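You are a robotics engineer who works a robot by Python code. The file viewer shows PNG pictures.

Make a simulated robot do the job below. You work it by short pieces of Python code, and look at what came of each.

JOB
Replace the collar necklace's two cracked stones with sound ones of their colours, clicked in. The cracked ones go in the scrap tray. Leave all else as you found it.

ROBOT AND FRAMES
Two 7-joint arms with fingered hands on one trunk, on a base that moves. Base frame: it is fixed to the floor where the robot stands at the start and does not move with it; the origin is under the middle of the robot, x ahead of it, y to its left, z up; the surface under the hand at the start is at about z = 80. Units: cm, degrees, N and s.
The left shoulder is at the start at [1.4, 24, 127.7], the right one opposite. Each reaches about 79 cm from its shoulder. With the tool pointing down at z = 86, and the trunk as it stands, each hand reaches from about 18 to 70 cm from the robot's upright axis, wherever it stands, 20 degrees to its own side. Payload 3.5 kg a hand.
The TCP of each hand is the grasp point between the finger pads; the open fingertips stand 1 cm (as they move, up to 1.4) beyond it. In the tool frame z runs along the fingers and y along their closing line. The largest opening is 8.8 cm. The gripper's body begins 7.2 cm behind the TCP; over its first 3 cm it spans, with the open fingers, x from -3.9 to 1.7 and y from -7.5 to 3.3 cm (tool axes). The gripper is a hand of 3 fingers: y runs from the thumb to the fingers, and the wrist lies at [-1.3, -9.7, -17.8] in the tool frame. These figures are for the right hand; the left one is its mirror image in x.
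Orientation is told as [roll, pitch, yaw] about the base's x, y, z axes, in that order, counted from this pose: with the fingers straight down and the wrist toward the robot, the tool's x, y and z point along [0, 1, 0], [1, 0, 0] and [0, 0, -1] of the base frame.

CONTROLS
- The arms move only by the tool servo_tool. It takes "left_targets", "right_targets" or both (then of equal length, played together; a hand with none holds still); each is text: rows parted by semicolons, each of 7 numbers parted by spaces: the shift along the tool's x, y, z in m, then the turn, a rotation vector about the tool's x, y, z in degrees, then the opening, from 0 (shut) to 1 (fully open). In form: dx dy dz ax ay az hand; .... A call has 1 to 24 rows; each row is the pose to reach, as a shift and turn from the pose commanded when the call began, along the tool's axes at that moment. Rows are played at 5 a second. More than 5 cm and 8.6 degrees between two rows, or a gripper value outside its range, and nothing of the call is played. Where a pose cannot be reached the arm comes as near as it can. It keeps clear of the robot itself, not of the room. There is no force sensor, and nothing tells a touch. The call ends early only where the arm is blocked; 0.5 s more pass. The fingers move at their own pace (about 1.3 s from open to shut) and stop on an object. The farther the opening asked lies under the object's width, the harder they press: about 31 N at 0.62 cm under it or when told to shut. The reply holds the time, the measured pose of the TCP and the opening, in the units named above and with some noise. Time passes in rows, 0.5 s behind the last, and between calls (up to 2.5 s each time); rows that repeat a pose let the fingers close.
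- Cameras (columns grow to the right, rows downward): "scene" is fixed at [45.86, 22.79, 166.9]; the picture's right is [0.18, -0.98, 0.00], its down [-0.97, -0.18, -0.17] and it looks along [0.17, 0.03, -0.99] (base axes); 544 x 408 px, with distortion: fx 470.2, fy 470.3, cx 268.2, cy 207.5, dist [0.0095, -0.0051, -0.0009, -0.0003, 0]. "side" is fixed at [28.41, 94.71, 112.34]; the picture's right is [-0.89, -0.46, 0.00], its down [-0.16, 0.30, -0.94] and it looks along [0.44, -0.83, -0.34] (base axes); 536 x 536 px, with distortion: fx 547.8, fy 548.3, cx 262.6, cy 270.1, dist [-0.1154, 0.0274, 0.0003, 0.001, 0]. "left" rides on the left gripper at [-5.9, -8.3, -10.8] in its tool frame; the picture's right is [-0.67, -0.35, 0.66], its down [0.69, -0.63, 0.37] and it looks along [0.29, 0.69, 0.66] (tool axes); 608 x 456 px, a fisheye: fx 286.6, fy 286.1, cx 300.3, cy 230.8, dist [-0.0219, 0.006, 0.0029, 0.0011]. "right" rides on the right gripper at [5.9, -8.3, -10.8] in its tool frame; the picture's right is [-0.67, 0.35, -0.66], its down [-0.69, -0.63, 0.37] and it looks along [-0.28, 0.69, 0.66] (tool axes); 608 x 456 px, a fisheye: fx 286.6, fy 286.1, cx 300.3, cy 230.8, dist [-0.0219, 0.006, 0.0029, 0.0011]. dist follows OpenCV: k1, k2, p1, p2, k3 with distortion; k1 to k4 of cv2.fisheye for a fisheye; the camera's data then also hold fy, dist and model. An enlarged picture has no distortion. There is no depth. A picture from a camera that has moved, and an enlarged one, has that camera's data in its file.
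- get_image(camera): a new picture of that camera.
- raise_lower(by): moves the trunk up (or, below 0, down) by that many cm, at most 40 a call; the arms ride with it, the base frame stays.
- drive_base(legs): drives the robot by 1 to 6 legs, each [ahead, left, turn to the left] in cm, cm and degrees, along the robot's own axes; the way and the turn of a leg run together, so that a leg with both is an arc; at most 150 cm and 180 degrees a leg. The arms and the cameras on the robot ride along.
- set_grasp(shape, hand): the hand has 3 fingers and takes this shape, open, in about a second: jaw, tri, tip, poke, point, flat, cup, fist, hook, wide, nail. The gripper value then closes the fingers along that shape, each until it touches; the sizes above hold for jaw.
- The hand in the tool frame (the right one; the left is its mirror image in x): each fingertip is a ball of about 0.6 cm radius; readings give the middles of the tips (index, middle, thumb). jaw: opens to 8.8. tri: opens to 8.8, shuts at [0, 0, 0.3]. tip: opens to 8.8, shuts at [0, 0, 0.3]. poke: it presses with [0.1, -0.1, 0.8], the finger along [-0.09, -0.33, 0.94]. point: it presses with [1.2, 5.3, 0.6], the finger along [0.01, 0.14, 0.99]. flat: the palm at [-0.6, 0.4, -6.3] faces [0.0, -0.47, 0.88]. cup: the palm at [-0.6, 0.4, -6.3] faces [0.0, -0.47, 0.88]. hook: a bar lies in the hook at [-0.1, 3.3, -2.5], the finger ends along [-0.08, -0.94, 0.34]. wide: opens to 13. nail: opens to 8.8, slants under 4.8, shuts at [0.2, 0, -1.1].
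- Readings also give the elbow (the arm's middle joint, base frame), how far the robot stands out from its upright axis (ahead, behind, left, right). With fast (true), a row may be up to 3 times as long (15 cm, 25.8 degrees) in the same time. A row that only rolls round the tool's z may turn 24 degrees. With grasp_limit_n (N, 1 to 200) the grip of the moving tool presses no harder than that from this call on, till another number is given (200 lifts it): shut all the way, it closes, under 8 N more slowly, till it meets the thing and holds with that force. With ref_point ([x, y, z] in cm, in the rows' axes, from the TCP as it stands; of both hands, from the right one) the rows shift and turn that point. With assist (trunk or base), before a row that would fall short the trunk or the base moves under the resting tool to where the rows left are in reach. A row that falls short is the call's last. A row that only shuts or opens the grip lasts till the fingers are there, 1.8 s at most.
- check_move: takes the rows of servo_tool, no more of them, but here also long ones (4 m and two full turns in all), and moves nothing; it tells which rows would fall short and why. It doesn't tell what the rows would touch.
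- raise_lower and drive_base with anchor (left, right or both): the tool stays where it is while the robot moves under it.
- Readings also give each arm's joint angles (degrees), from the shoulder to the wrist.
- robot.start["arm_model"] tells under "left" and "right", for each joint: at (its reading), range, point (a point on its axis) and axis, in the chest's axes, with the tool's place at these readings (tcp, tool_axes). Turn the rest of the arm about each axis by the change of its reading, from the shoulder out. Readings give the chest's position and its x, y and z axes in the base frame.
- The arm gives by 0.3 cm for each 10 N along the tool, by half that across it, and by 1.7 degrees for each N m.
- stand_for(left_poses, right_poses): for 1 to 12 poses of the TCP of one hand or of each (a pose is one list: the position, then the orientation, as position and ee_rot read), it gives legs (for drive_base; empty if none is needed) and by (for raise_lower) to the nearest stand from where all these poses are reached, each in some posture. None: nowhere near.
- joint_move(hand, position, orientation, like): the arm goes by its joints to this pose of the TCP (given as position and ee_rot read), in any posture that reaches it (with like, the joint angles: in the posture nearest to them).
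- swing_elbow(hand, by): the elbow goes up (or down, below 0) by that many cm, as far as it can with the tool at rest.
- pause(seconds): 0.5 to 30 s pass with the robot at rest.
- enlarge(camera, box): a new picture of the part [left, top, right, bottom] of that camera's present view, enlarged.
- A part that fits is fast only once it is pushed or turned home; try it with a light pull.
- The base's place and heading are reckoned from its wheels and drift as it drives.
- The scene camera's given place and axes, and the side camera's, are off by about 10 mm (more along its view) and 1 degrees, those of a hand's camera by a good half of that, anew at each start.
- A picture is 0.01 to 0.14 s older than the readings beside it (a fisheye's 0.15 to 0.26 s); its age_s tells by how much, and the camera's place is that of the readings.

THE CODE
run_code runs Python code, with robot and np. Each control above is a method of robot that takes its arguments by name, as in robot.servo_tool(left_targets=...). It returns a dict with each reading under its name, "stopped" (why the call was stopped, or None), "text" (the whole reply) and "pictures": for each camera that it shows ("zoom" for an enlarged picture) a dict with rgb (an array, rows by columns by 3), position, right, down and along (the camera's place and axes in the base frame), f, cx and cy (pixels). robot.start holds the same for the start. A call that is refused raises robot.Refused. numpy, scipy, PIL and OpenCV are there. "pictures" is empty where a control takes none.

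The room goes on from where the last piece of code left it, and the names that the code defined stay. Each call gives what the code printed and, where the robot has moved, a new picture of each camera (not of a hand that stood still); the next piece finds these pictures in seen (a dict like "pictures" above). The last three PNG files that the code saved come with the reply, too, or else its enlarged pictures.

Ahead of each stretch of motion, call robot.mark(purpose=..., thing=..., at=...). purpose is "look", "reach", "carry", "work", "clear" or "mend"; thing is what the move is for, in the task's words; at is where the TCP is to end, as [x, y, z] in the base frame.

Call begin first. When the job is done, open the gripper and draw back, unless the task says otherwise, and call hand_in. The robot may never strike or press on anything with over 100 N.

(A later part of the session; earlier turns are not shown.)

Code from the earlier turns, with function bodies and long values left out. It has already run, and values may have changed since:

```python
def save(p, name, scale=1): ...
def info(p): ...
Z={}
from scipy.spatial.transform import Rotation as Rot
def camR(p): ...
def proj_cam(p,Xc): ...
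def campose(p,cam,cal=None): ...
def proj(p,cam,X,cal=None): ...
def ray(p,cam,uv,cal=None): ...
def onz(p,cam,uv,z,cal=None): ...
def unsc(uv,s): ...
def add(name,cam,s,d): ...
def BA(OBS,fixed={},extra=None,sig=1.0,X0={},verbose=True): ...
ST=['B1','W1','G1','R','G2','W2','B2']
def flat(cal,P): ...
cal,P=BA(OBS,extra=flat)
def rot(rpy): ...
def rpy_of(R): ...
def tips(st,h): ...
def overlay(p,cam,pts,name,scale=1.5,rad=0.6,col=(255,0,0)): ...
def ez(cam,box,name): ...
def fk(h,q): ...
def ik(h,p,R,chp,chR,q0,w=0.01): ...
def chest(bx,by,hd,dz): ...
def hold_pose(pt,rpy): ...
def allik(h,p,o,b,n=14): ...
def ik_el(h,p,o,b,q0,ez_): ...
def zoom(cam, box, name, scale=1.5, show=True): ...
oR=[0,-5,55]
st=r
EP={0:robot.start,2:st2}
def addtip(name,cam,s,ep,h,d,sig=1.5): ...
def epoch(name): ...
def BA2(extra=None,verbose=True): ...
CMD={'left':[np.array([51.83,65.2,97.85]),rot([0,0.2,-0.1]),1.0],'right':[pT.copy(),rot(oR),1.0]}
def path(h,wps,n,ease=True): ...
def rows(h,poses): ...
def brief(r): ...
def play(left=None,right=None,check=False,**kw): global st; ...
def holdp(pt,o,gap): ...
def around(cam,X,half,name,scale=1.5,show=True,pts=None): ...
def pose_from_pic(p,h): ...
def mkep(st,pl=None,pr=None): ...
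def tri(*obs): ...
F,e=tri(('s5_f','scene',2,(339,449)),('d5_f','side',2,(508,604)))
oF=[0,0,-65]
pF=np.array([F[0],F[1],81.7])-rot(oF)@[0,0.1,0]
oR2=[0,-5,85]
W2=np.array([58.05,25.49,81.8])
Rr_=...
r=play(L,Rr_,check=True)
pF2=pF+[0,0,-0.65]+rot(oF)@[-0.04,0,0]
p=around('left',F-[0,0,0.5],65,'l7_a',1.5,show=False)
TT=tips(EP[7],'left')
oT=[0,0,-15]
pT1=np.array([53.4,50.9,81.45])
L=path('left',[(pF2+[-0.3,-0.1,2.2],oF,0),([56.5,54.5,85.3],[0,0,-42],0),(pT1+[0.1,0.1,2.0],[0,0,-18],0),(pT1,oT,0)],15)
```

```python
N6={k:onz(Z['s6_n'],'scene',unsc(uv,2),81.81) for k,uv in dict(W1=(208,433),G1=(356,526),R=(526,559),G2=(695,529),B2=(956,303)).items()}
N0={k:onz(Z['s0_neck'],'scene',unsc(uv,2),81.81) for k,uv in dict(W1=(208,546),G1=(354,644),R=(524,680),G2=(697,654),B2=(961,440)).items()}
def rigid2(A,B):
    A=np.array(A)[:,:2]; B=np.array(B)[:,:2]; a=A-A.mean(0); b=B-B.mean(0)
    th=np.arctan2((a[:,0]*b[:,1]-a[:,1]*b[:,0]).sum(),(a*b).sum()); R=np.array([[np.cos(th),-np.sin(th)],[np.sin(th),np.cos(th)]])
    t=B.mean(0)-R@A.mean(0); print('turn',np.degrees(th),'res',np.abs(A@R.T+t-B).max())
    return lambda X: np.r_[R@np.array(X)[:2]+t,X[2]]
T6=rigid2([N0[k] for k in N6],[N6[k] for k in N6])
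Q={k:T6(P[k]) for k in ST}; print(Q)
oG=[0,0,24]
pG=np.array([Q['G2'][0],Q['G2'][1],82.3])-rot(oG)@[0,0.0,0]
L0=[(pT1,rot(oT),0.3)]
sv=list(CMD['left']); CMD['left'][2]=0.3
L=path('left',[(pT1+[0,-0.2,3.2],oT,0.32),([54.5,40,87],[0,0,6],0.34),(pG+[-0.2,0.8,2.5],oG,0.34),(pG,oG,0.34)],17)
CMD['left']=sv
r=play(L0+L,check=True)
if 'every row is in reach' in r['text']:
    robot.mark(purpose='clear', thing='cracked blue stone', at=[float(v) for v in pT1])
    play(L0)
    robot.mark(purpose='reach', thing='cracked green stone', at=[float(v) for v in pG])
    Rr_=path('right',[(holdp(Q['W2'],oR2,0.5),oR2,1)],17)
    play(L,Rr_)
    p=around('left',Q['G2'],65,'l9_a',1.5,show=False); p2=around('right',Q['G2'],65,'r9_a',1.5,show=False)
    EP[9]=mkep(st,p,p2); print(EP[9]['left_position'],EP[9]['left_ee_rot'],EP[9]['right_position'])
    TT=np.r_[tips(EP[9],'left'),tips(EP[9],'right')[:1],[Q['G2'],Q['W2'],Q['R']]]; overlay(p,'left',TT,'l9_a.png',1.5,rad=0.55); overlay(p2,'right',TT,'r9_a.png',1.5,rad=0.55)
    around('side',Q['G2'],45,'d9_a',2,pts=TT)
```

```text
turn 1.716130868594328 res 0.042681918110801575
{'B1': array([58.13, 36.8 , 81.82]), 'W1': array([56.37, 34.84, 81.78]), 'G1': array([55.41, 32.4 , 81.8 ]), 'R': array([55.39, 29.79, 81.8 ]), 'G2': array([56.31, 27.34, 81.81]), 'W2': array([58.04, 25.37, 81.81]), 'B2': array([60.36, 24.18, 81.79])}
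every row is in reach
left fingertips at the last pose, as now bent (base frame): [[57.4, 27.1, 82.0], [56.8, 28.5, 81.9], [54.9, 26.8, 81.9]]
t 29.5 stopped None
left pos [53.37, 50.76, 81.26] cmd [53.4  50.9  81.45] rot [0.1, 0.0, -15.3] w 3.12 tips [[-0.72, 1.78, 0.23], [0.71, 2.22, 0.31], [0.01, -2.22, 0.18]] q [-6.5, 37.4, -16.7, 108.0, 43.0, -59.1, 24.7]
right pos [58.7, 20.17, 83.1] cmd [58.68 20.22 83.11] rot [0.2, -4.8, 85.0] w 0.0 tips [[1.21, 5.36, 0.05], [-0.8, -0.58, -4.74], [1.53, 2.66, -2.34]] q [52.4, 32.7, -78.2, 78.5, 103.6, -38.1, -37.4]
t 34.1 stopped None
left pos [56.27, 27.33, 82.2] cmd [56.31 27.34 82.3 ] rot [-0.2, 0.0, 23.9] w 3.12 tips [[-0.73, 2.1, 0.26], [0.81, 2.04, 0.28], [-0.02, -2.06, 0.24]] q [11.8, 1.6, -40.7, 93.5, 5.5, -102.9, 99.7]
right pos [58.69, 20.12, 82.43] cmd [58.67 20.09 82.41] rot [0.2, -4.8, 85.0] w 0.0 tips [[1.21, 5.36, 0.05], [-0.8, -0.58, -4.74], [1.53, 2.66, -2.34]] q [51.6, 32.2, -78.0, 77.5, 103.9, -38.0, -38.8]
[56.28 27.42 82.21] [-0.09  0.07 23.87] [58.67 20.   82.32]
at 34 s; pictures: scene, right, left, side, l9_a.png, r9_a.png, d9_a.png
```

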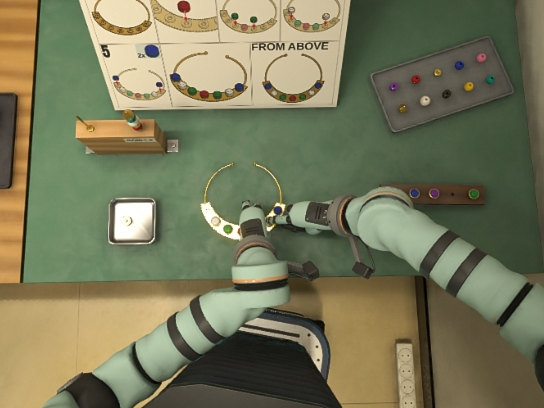

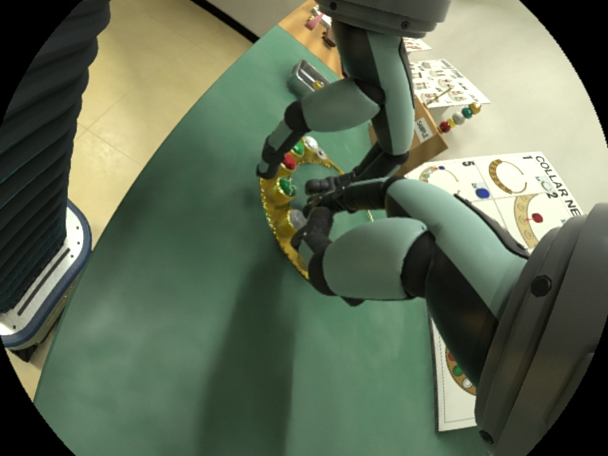

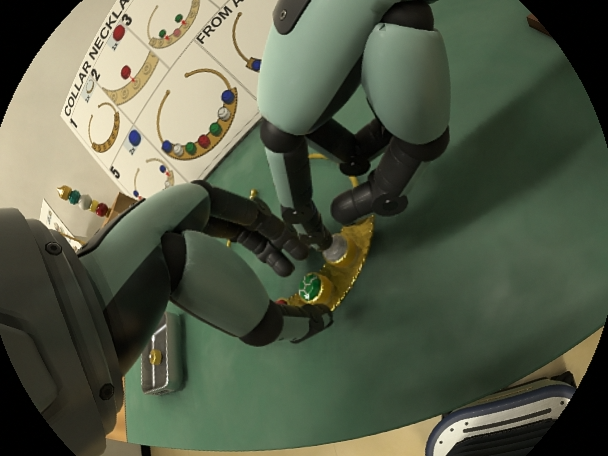

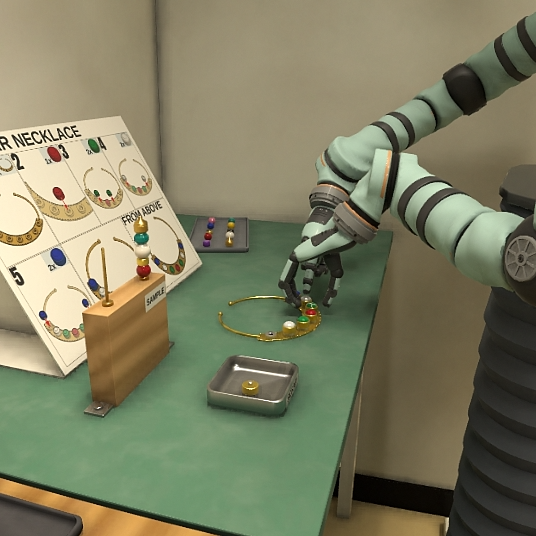

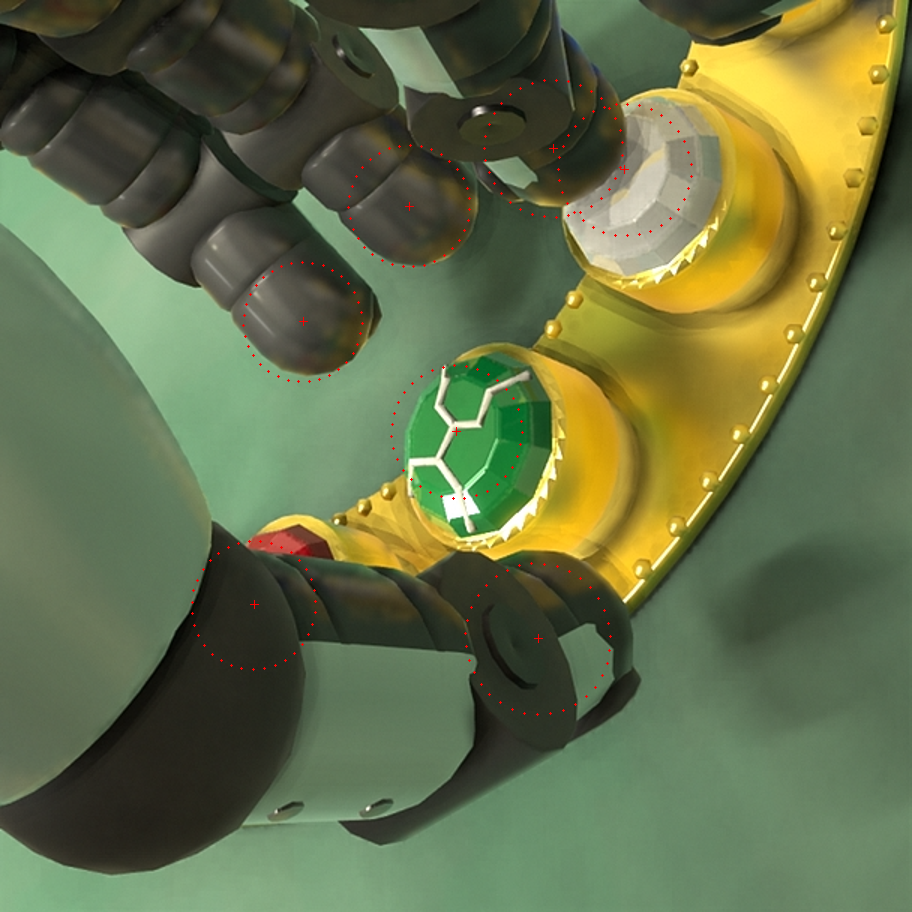

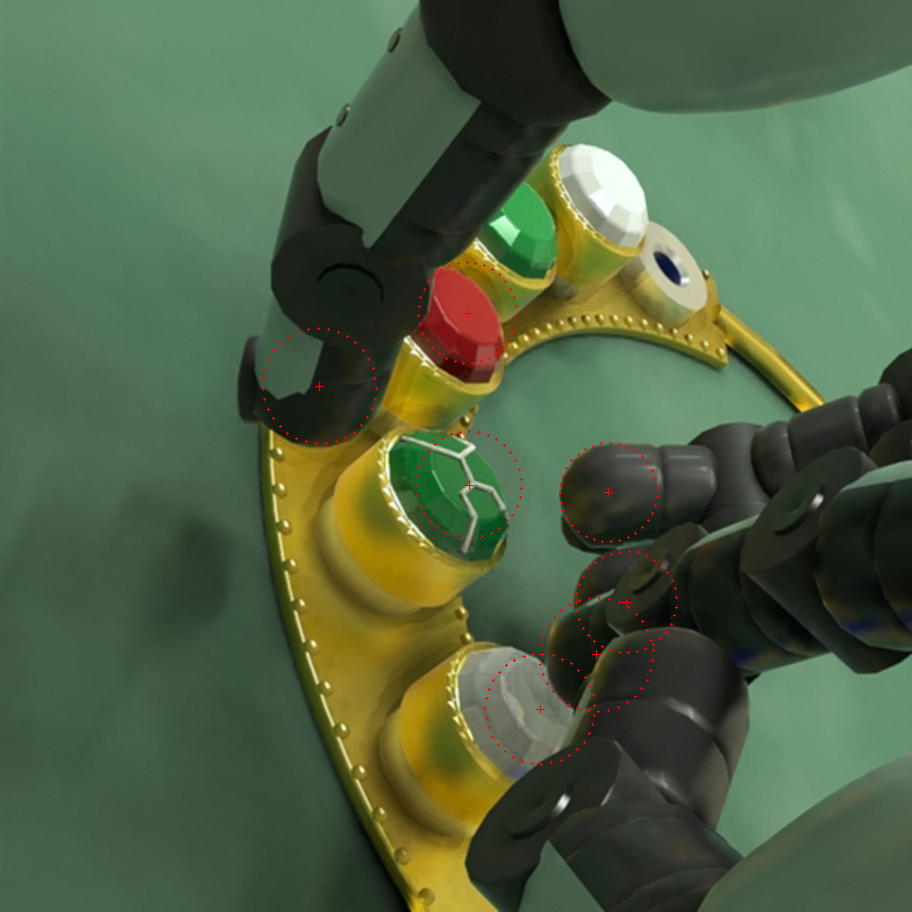

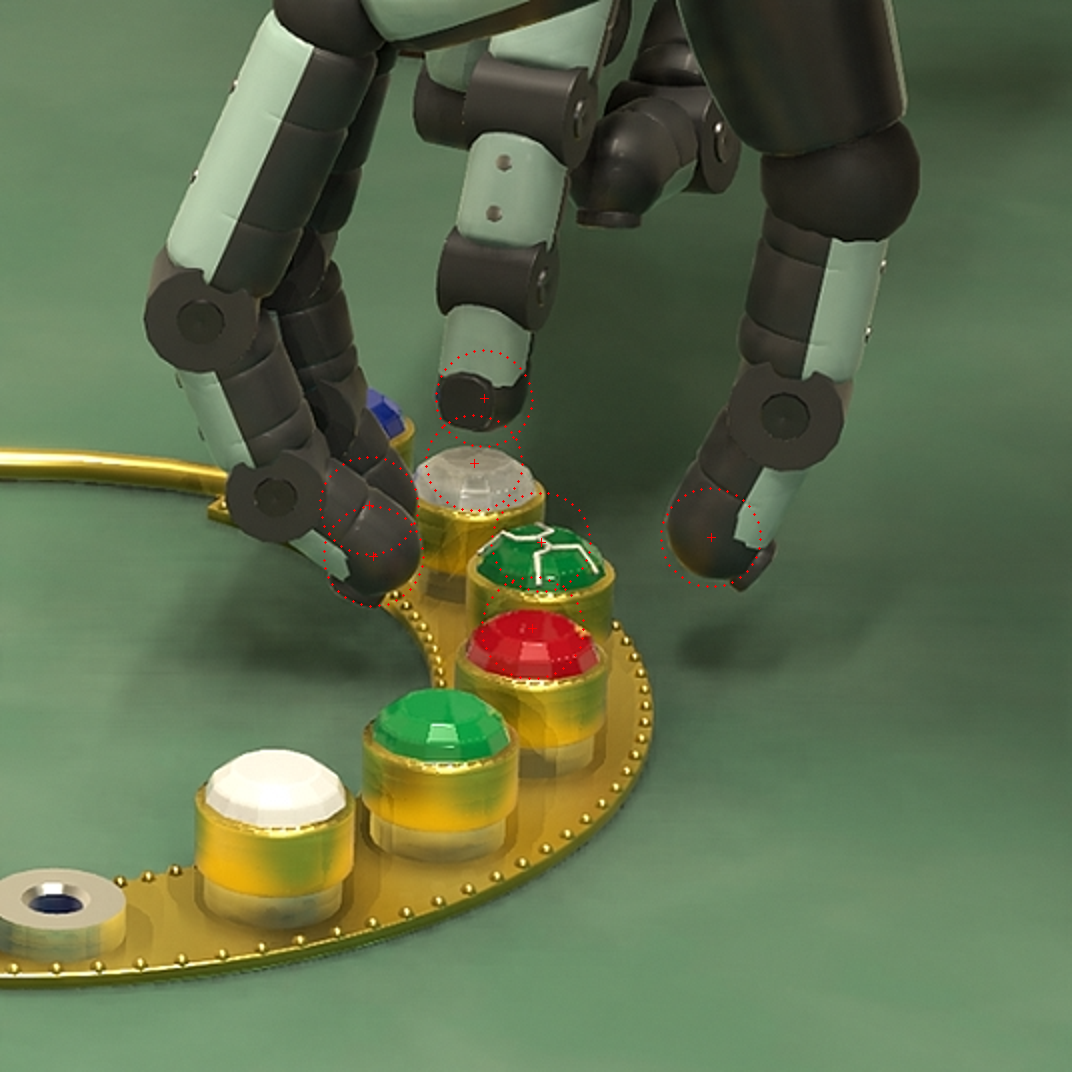

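```python
pG2=np.array([pG[0]+0.02,pG[1]-0.02,81.35])
pH=holdp(Q['W2'],oR2,-0.5)+[0.03,0.03,0]
robot.mark(purpose='reach', thing='cracked green stone', at=[float(v) for v in pG2])
L=path('left',[(pG2,oG,0.34)],4)+[(pG2,rot(oG),0.0)]
Rr_=path('right',[(pH,oR2,1)],4); Rr_+=[Rr_[-1]]
play(L,Rr_,grasp_limit_n=11)
p=around('left',Q['G2'],65,'l10_a',1.5); p2=around('right',Q['G2'],65,'r10_a',1.5)
EP[10]=mkep(st,p,p2); print(EP[10]['left_position'],EP[10]['left_ee_rot'],EP[10]['right_position'])
around('side',Q['G2'],45,'d10_a',2)
```

```text
t 36.8 stopped None
left pos [56.25, 27.16, 81.28] cmd [56.33 27.32 81.35] rot [-0.2, 0.1, 23.9] w 1.54 tips [[-0.69, 1.24, 0.3], [0.76, 1.3, 0.29], [-0.01, -1.18, 0.07]] q [11.9, 1.8, -41.3, 91.7, 4.8, -101.0, 100.3]
right pos [58.7, 20.29, 81.64] cmd [58.7  20.12 81.41] rot [0.2, -5.4, 85.1] w 0.0 tips [[1.06, 5.3, 0.0], [-0.8, -0.58, -4.74], [1.53, 2.66, -2.34]] q [50.4, 31.0, -77.0, 75.3, 105.3, -38.1, -41.8]
[56.15 27.31 81.36] [-0.02  0.08 23.79] [58.71 20.07 81.65]
at 37 s; pictures: scene, right, left, side, l10_a.png, r10_a.png, d10_a.png
```

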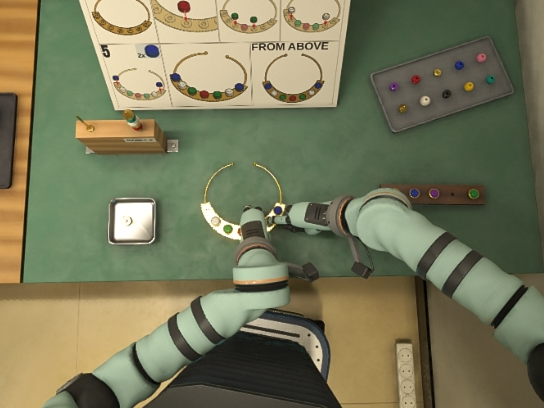

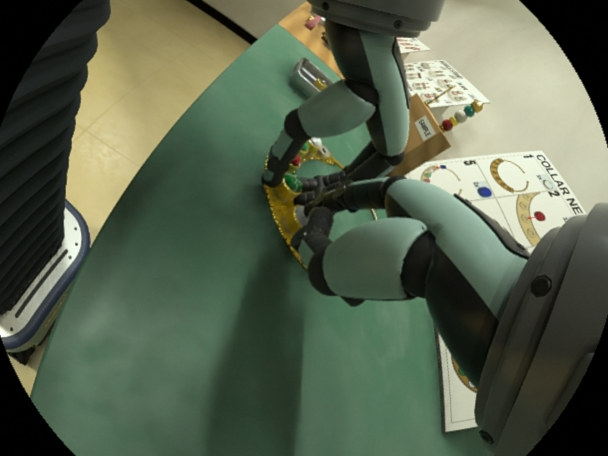

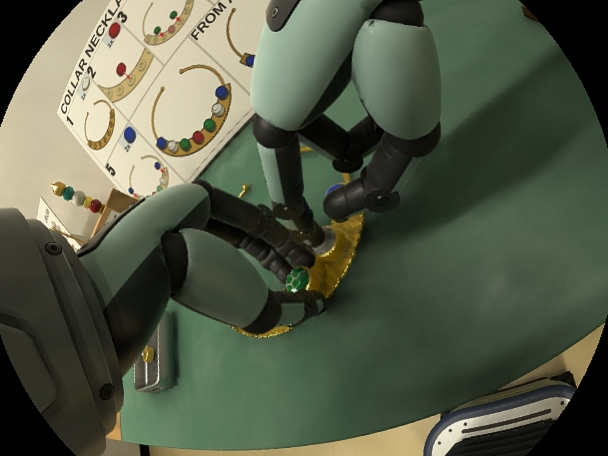

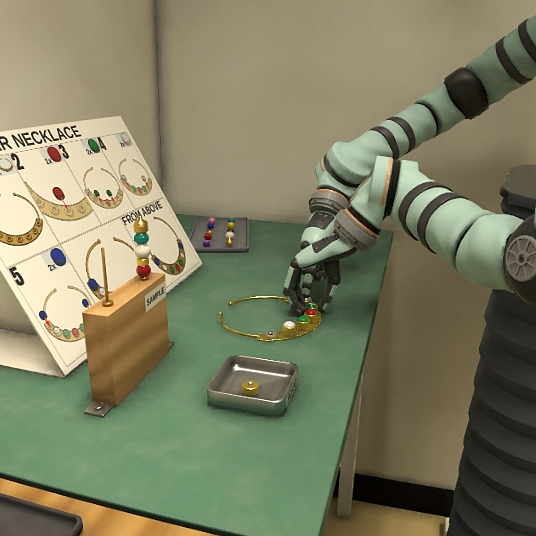

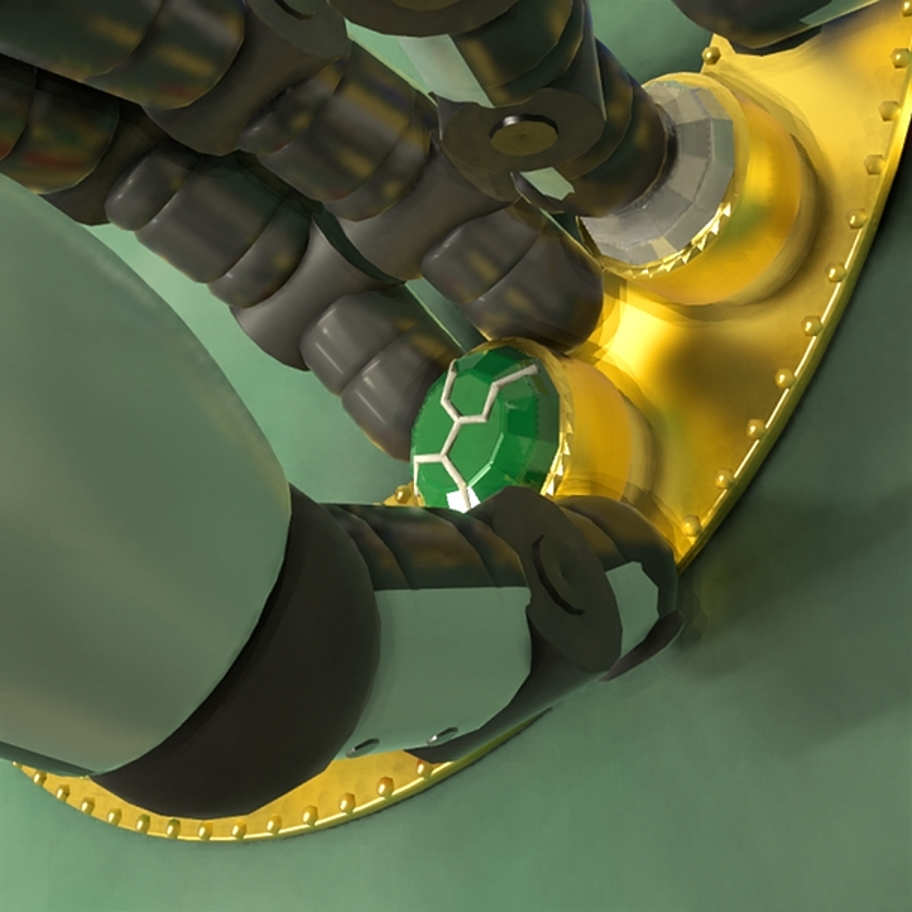

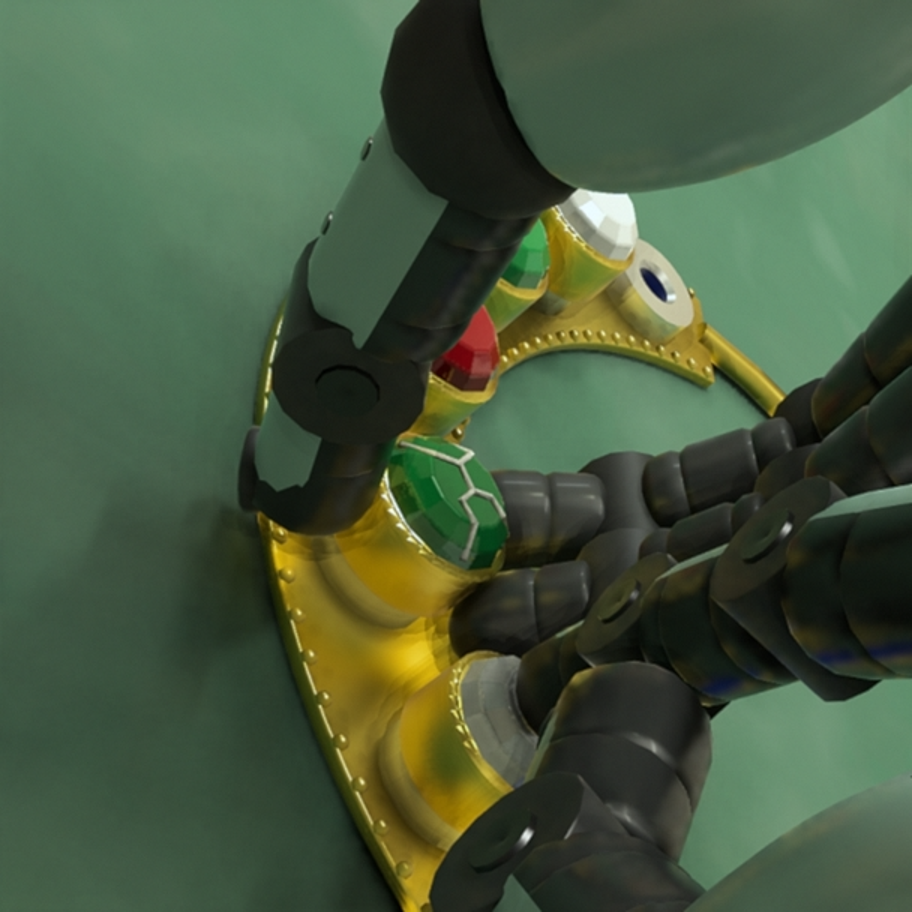

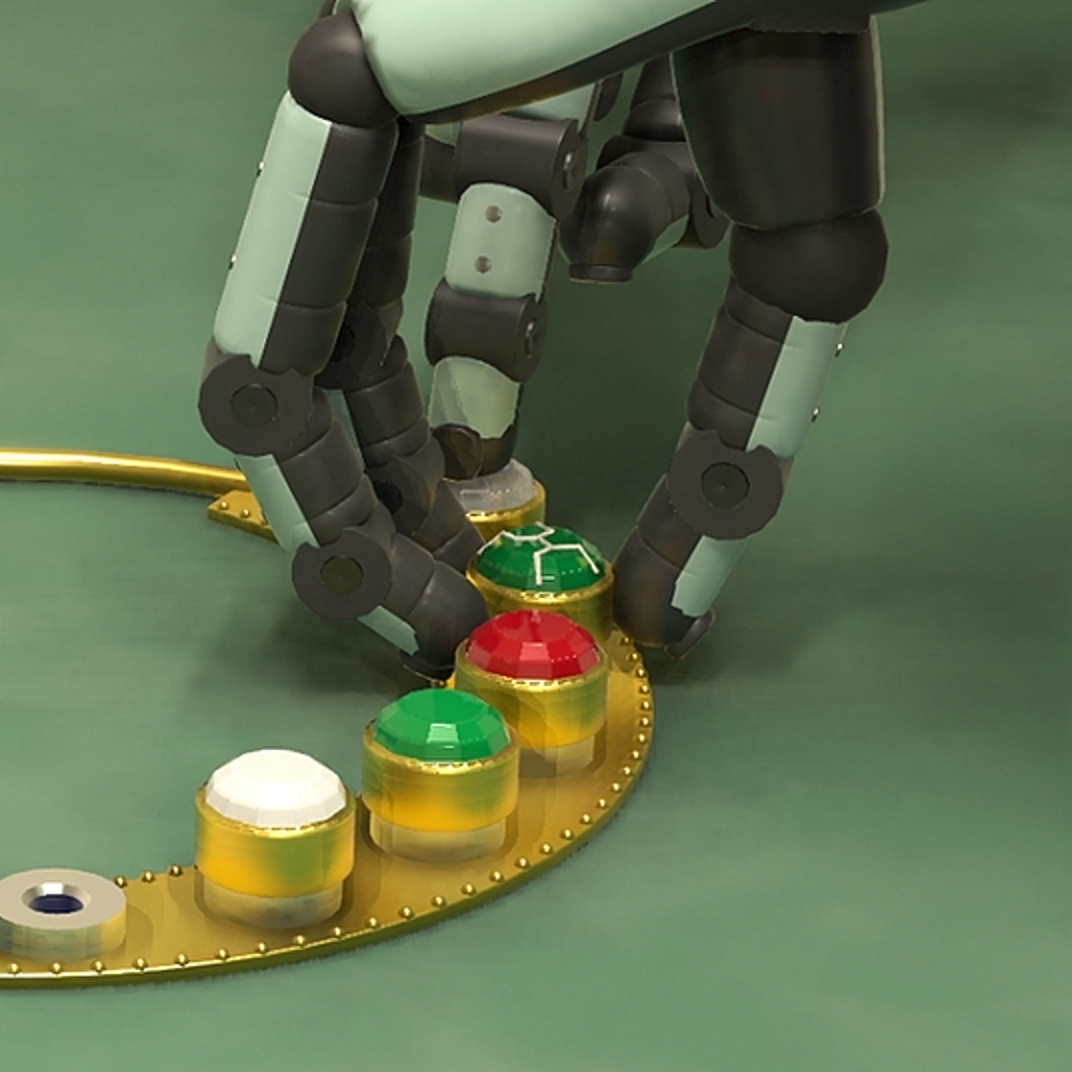

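```python
robot.mark(purpose='work', thing='cracked green stone', at=[float(v) for v in pG2+[0,0,1.1]])
L=[(pG2+[0,0,z],rot(oG),0.0) for z in (0.1,0.22,0.35,0.5,0.68,0.88,1.1)]
play(L)
p=around('left',Q['G2'],65,'l11_a',1.5); p2=around('right',Q['G2'],65,'r11_a',1.5)
EP[11]=mkep(st,p,p2); print(EP[11]['left_position'],EP[11]['left_ee_rot'],EP[11]['right_position'])
around('side',Q['G2'],45,'d11_a',2)
```

```text
t 38.5 stopped None
left pos [56.24, 27.35, 82.43] cmd [56.33 27.32 82.45] rot [-0.2, 0.0, 23.9] w 1.09 tips [[-0.7, 1.16, 0.42], [0.69, 1.31, 0.34], [0.05, -1.13, 0.25]] q [11.6, 1.3, -40.5, 93.6, 5.2, -102.9, 99.3]
right pos [58.7, 20.3, 81.66] cmd [58.7  20.12 81.41] rot [0.2, -5.4, 85.1] w 0.0 tips [[1.06, 5.3, 0.0], [-0.8, -0.58, -4.74], [1.53, 2.66, -2.34]] q [50.3, 31.0, -76.9, 75.3, 105.3, -38.1, -41.8]
[56.14 27.34 82.38] [-0.11 -0.05 23.8 ] [58.71 20.08 81.66]
at 39 s; pictures: scene, left, side, l11_a.png, r11_a.png, d11_a.png
```

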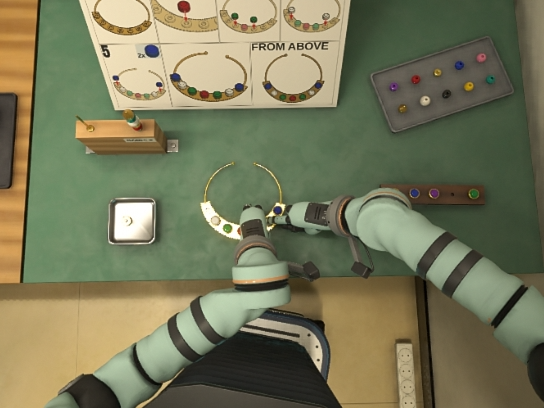

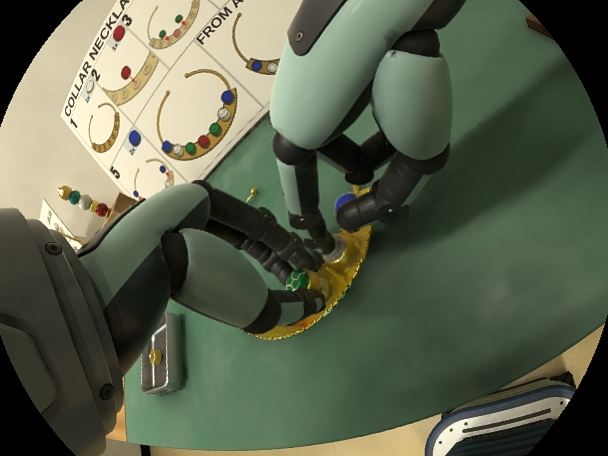

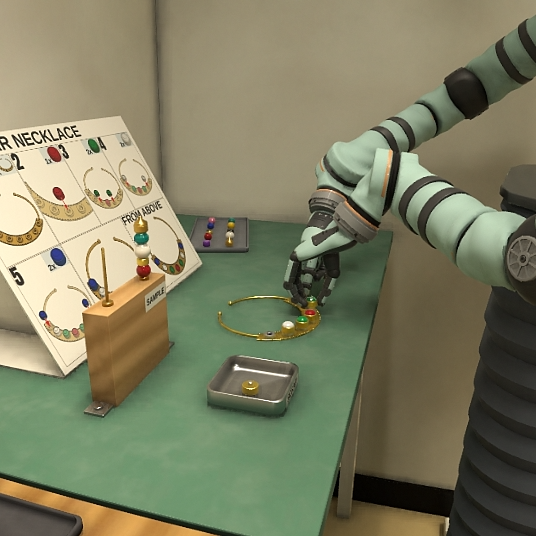

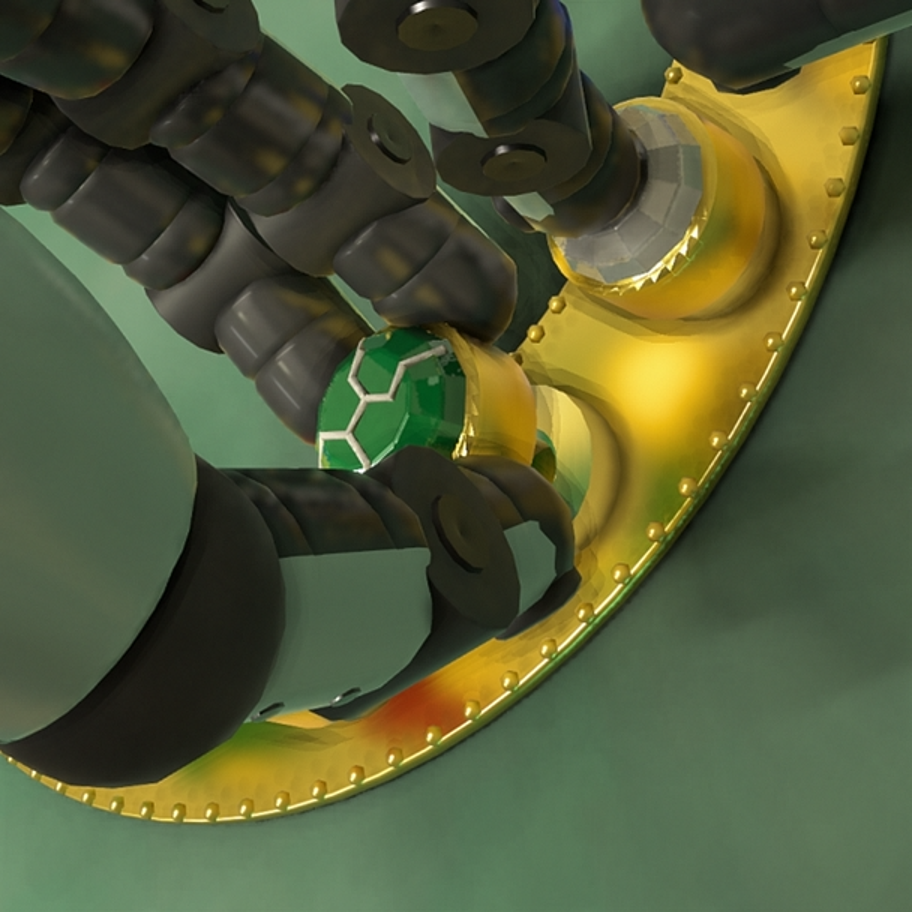

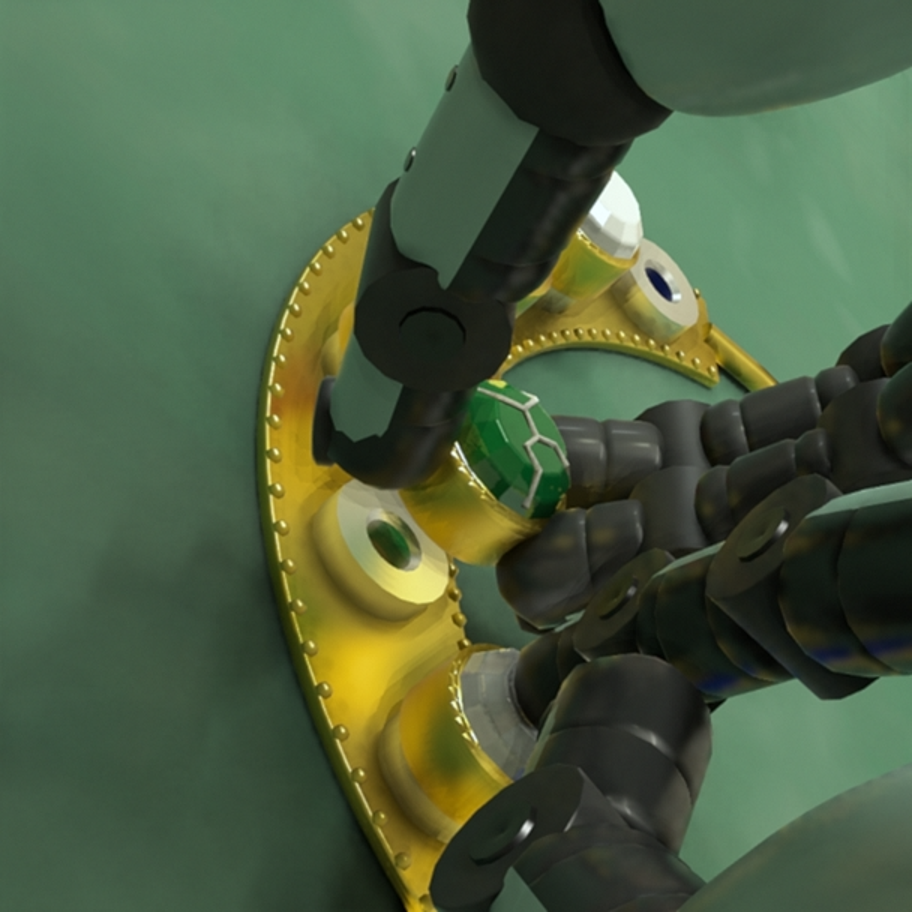

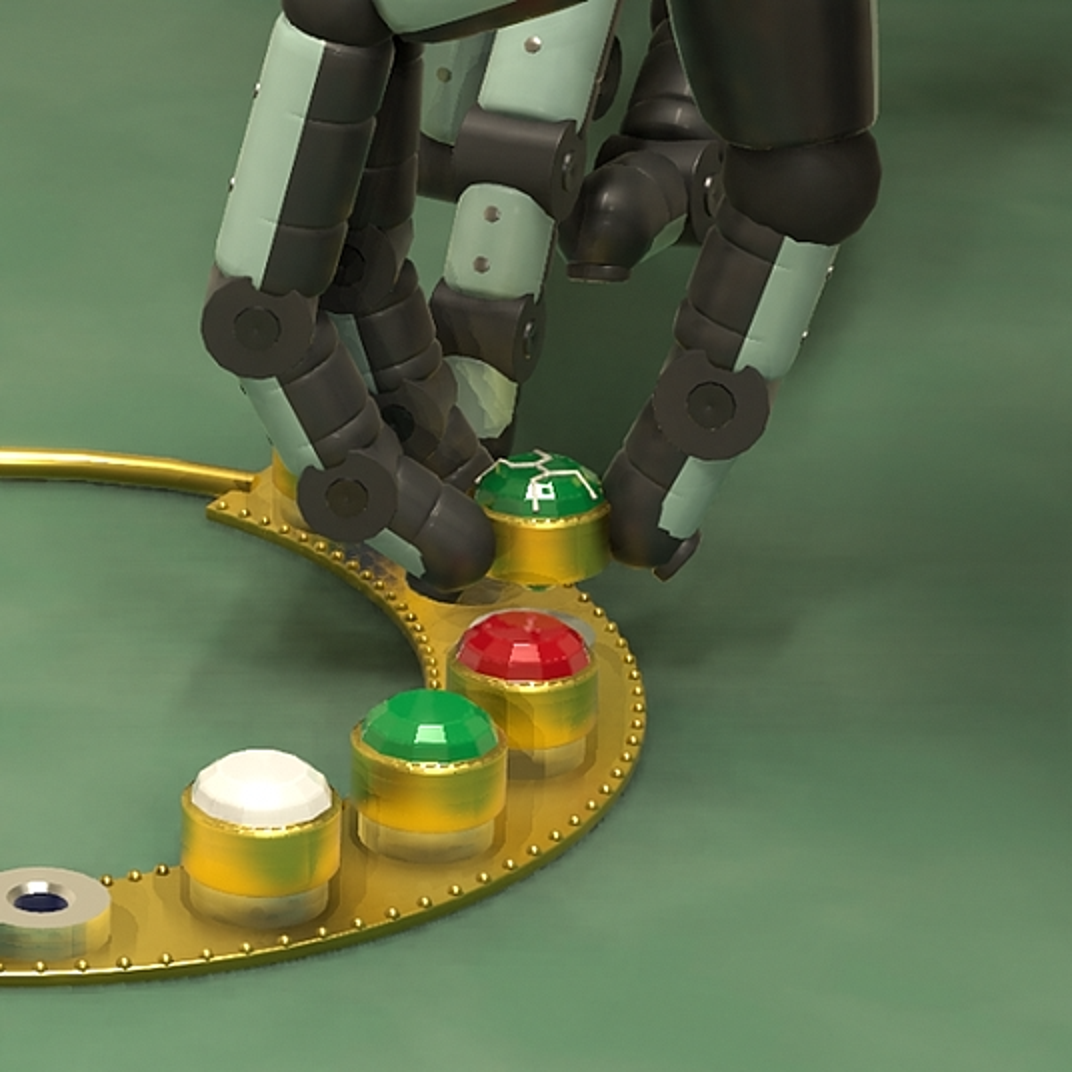

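```python
oT2=[0,0,10]
pT2=np.array([53.9,47.8,81.5])
cur=CMD['left'][0]
L=path('left',[(cur+[0,0.2,2.5],oG,0),([55,38,86.3],[0,0,16],0),(pT2+[0,-0.3,2.6],oT2,0),(pT2,oT2,0)],18)
oS=[0,0,10]
pS=np.array([P['sB'][0]-1,P['sB'][1]+0.5,88])
Rr_=path('right',[(holdp(Q['W2'],oR2,1.5),oR2,1),([62,12,87],[0,-2,50],1),(pS,oS,1)],18)
r=play(L,Rr_,check=True)
if 'every row is in reach' in r['text']:
    robot.mark(purpose='carry', thing='cracked green stone to the scrap tray', at=[float(v) for v in pT2])
    play(L,Rr_,grasp_limit_n=7)
    around('left',pT2,90,'l12_a',1.2)
    zoom('scene',[198,185,289,253],'s12_n',2)
    zoom('side',[245,270,335,360],'d12_n',2)
```

```text
every row is in reach
left fingertips at the last pose, as now bent (base frame): [[55.1, 47.3, 81.0], [55.0, 48.7, 81.1], [52.8, 47.6, 81.2]]
right fingertips at the last pose, as now bent (base frame): [[72.0, 2.7, 88.0], [66.5, -0.2, 92.8], [69.2, 2.7, 90.3]]
Traceback (most recent call last):
  File "code30", line 11, in <module>
    play(L,Rr_,grasp_limit_n=7)
    ~~~~^^^^^^^^^^^^^^^^^^^^^^^
  File "code16", line 37, in play
    r=robot.servo_tool(**a,**kw); st=r
Refused: row 8 steps farther than a row can; nothing moved
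at 39 s; pictures: scene, side
```

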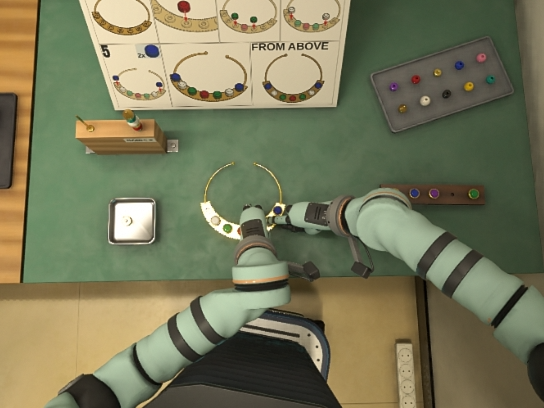

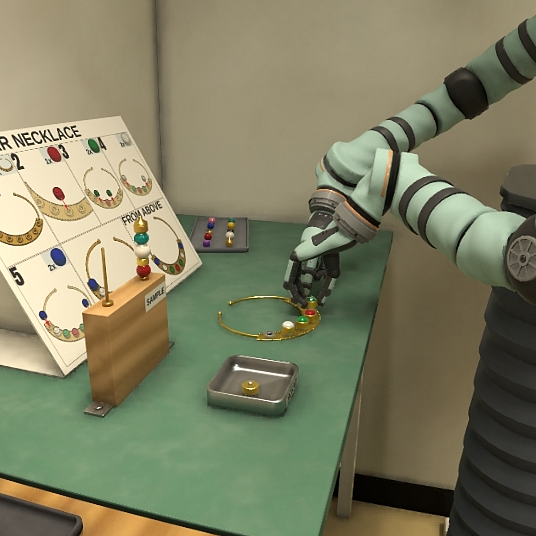

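```python
def maxstep(h,poses):
    ps=[CMD[h]]+list(poses)
    return max(np.linalg.norm(a[0]-b[0]) for a,b in zip(ps,ps[1:])), max(np.degrees(Rot.from_matrix(a[1].T@b[1]).magnitude()) for a,b in zip(ps,ps[1:]))
L=path('left',[(cur+[0,0.2,2.5],oG,0),([55,38,86.3],[0,0,16],0),(pT2+[0,-0.3,2.6],oT2,0),(pT2,oT2,0)],21)
Rr_=path('right',[(holdp(Q['W2'],oR2,1.5),oR2,1),([62,12,87],[0,-2,50],1),(pS,oS,1)],21)
print(maxstep('left',L),maxstep('right',Rr_))
play(L,Rr_,grasp_limit_n=7)
around('left',pT2,90,'l12_a',1.2)
zoom('scene',[198,185,289,253],'s12_n',2)
zoom('side',[245,270,335,360],'d12_n',2)
```

```text
(np.float64(2.3475101914897474), np.float64(1.8229357437652003)) (np.float64(1.8941312911348012), np.float64(7.3680509064280715))
t 43.2 stopped None
left pos [53.85, 47.8, 81.4] cmd [53.9 47.8 81.5] rot [-0.2, -0.1, 9.8] w 1.29 tips [[-0.76, 0.96, 0.3], [0.69, 1.31, 0.34], [0.04, -1.17, 0.17]] q [0.0, 38.4, -31.5, 111.2, 22.2, -74.9, 76.1]
right pos [66.84, 0.66, 87.96] cmd [66.93  0.74 88.  ] rot [0.2, 0.2, 10.3] w 0.0 tips [[1.06, 5.3, 0.0], [-0.8, -0.58, -4.74], [1.53, 2.66, -2.34]] q [40.1, 50.9, -58.9, 95.9, 47.4, -59.8, 68.1]
at 43 s; pictures: scene, right, left, side, l12_a.png, s12_n.png, d12_n.png
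```

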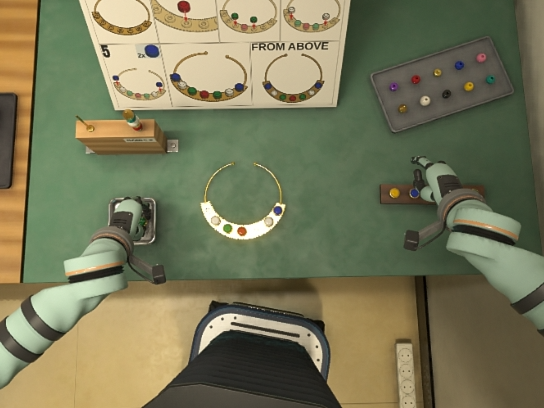

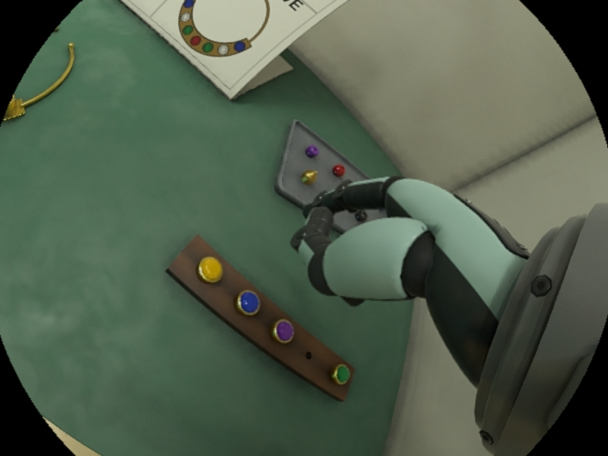

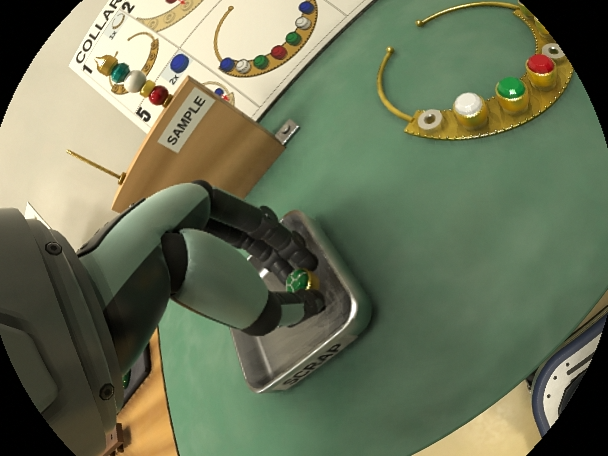

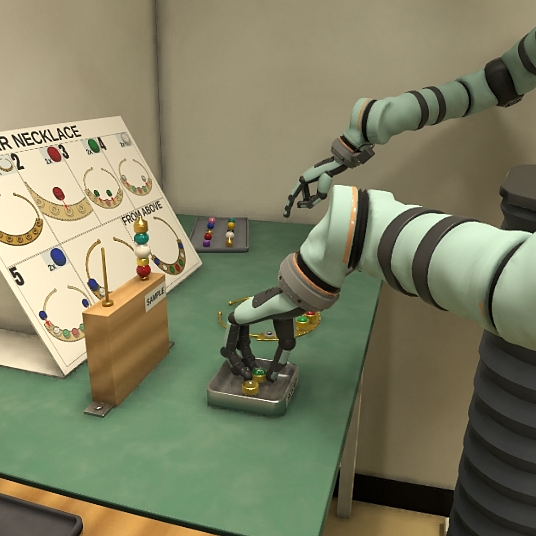

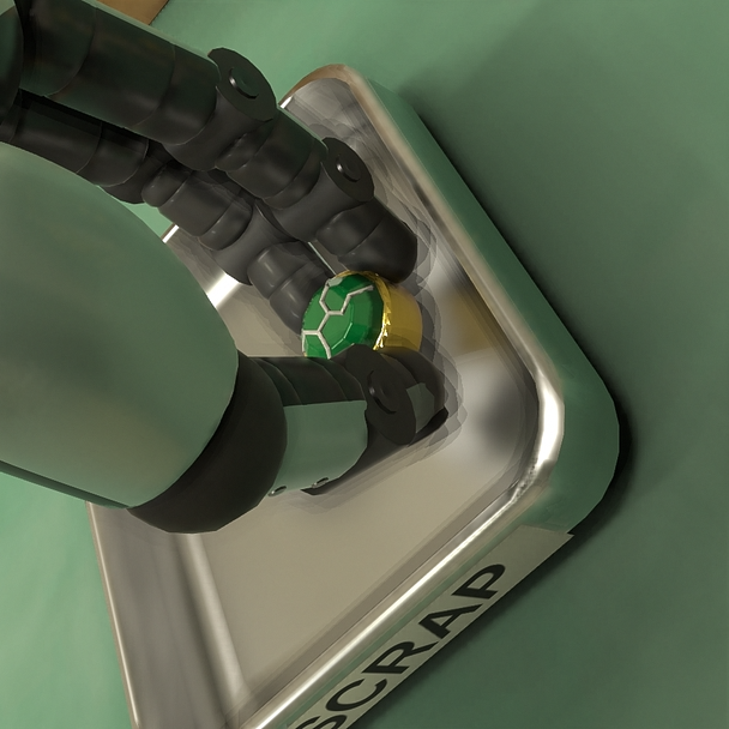

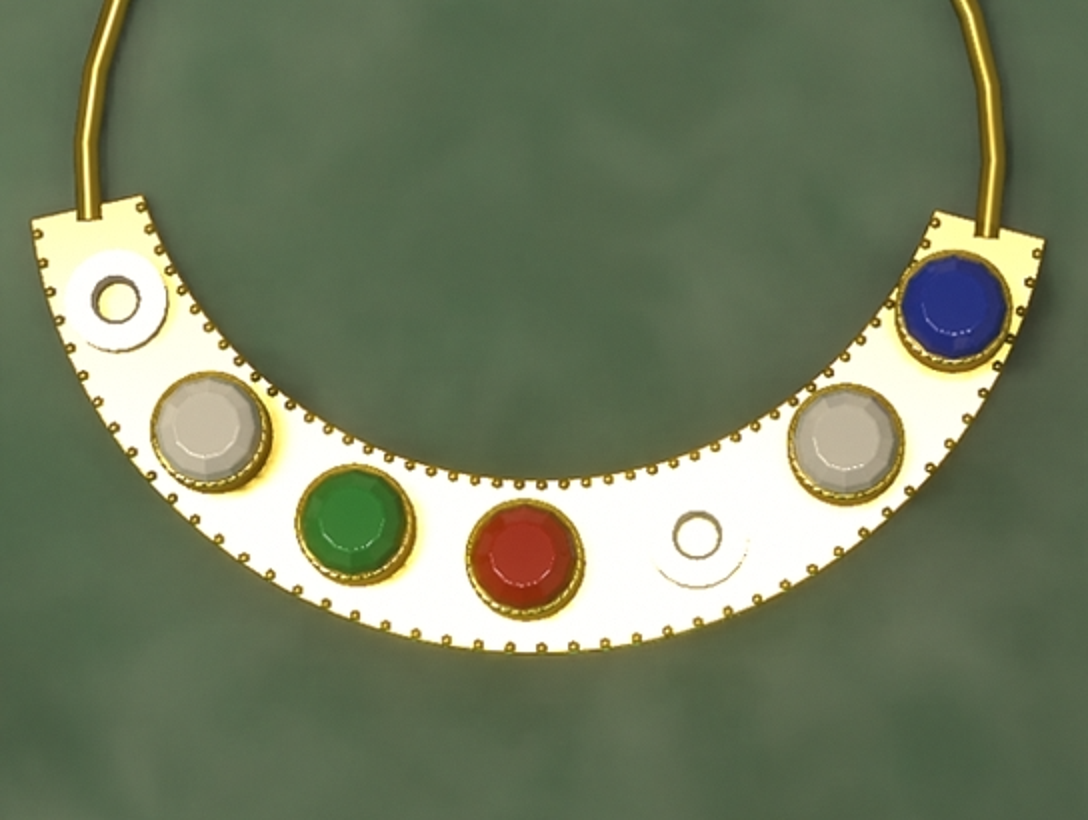

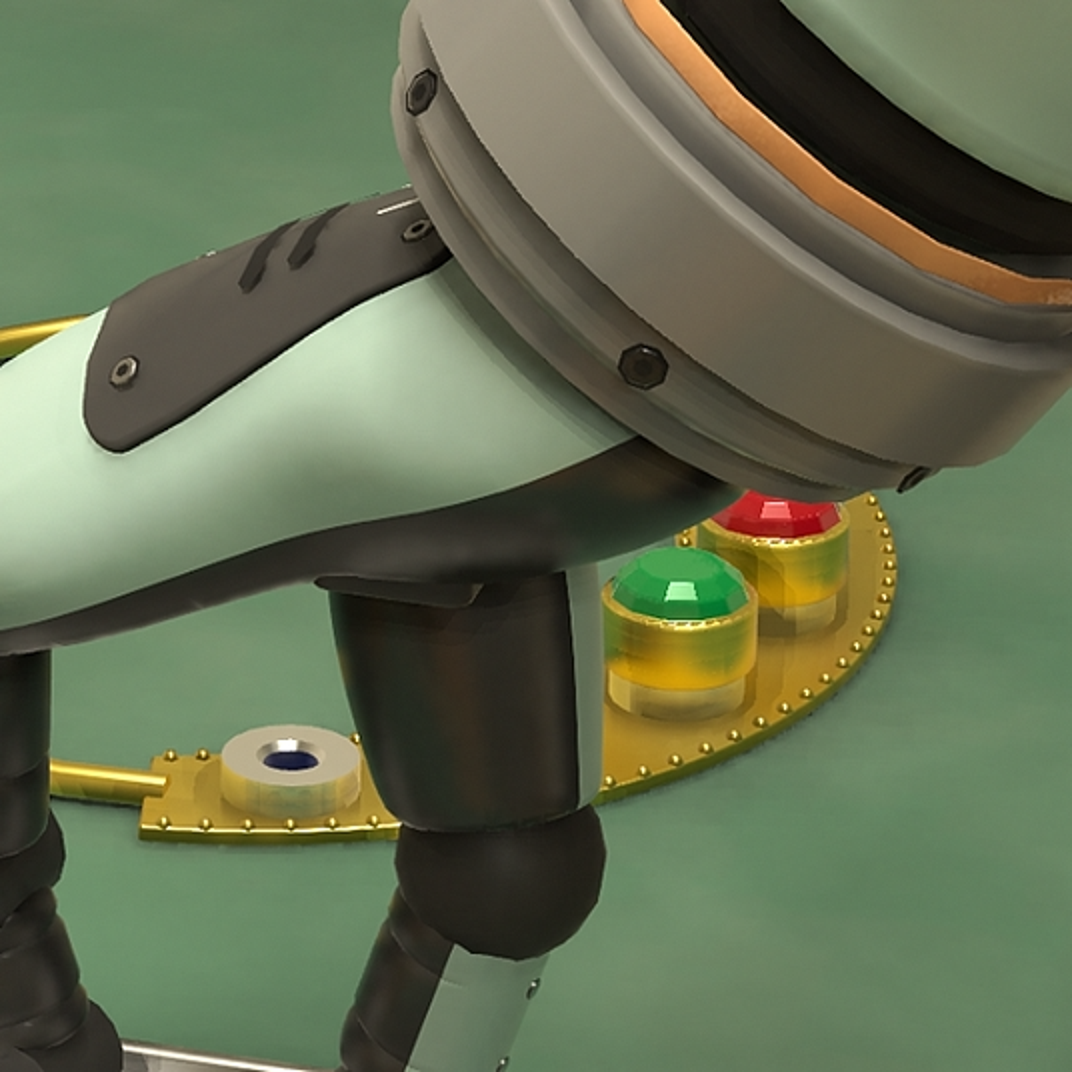

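```python
robot.mark(purpose='clear', thing='cracked green stone', at=[float(v) for v in pT2])
play([(pT2,rot(oT2),0.3)])
robot.mark(purpose='reach', thing='sound blue stone', at=[float(v) for v in pS])
st=robot.set_grasp(shape='tri',hand='right'); brief(st)
zoom('right',[160,225,370,410],'r13_rack',1.5)
zoom('right',[215,270,285,340],'r13_b',1.2)
zoom('left',[225,235,355,365],'l13_t',1.2)
```

```text
t 44.7 stopped None
left pos [54.01, 47.88, 81.4] cmd [53.9 47.8 81.5] rot [-0.2, -0.1, 9.9] w 2.81 tips [[-0.66, 1.95, 0.26], [0.68, 1.89, 0.25], [0.02, -2.06, 0.18]] q [-0.1, 38.4, -31.5, 111.1, 22.1, -74.9, 76.1]
right pos [66.85, 0.69, 87.96] cmd [66.93  0.74 88.  ] rot [0.2, 0.2, 10.3] w 0.0 tips [[1.06, 5.3, 0.0], [-0.8, -0.58, -4.74], [1.53, 2.66, -2.34]] q [40.1, 50.9, -58.9, 95.9, 47.4, -59.8, 68.1]
t 45.6 stopped None
left pos [54.0, 47.88, 81.4] cmd [53.9 47.8 81.5] rot [-0.2, -0.1, 9.9] w 2.02 tips [[-0.72, 1.36, 0.32], [0.73, 1.4, 0.28], [-0.05, -1.03, 0.05]] q [-0.1, 38.4, -31.5, 111.1, 22.2, -74.9, 76.1]
right pos [66.84, 0.69, 87.96] cmd [66.93  0.74 88.  ] rot [0.2, 0.2, 10.3] w 7.97 tips [[0.84, 4.96, 0.15], [-0.72, 4.25, 0.38], [0.1, -4.59, 0.26]] q [40.1, 50.9, -58.9, 95.9, 47.4, -59.8, 68.1]
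at 46 s; pictures: scene, right, left, side, r13_rack.png, r13_b.png, l13_t.png
```

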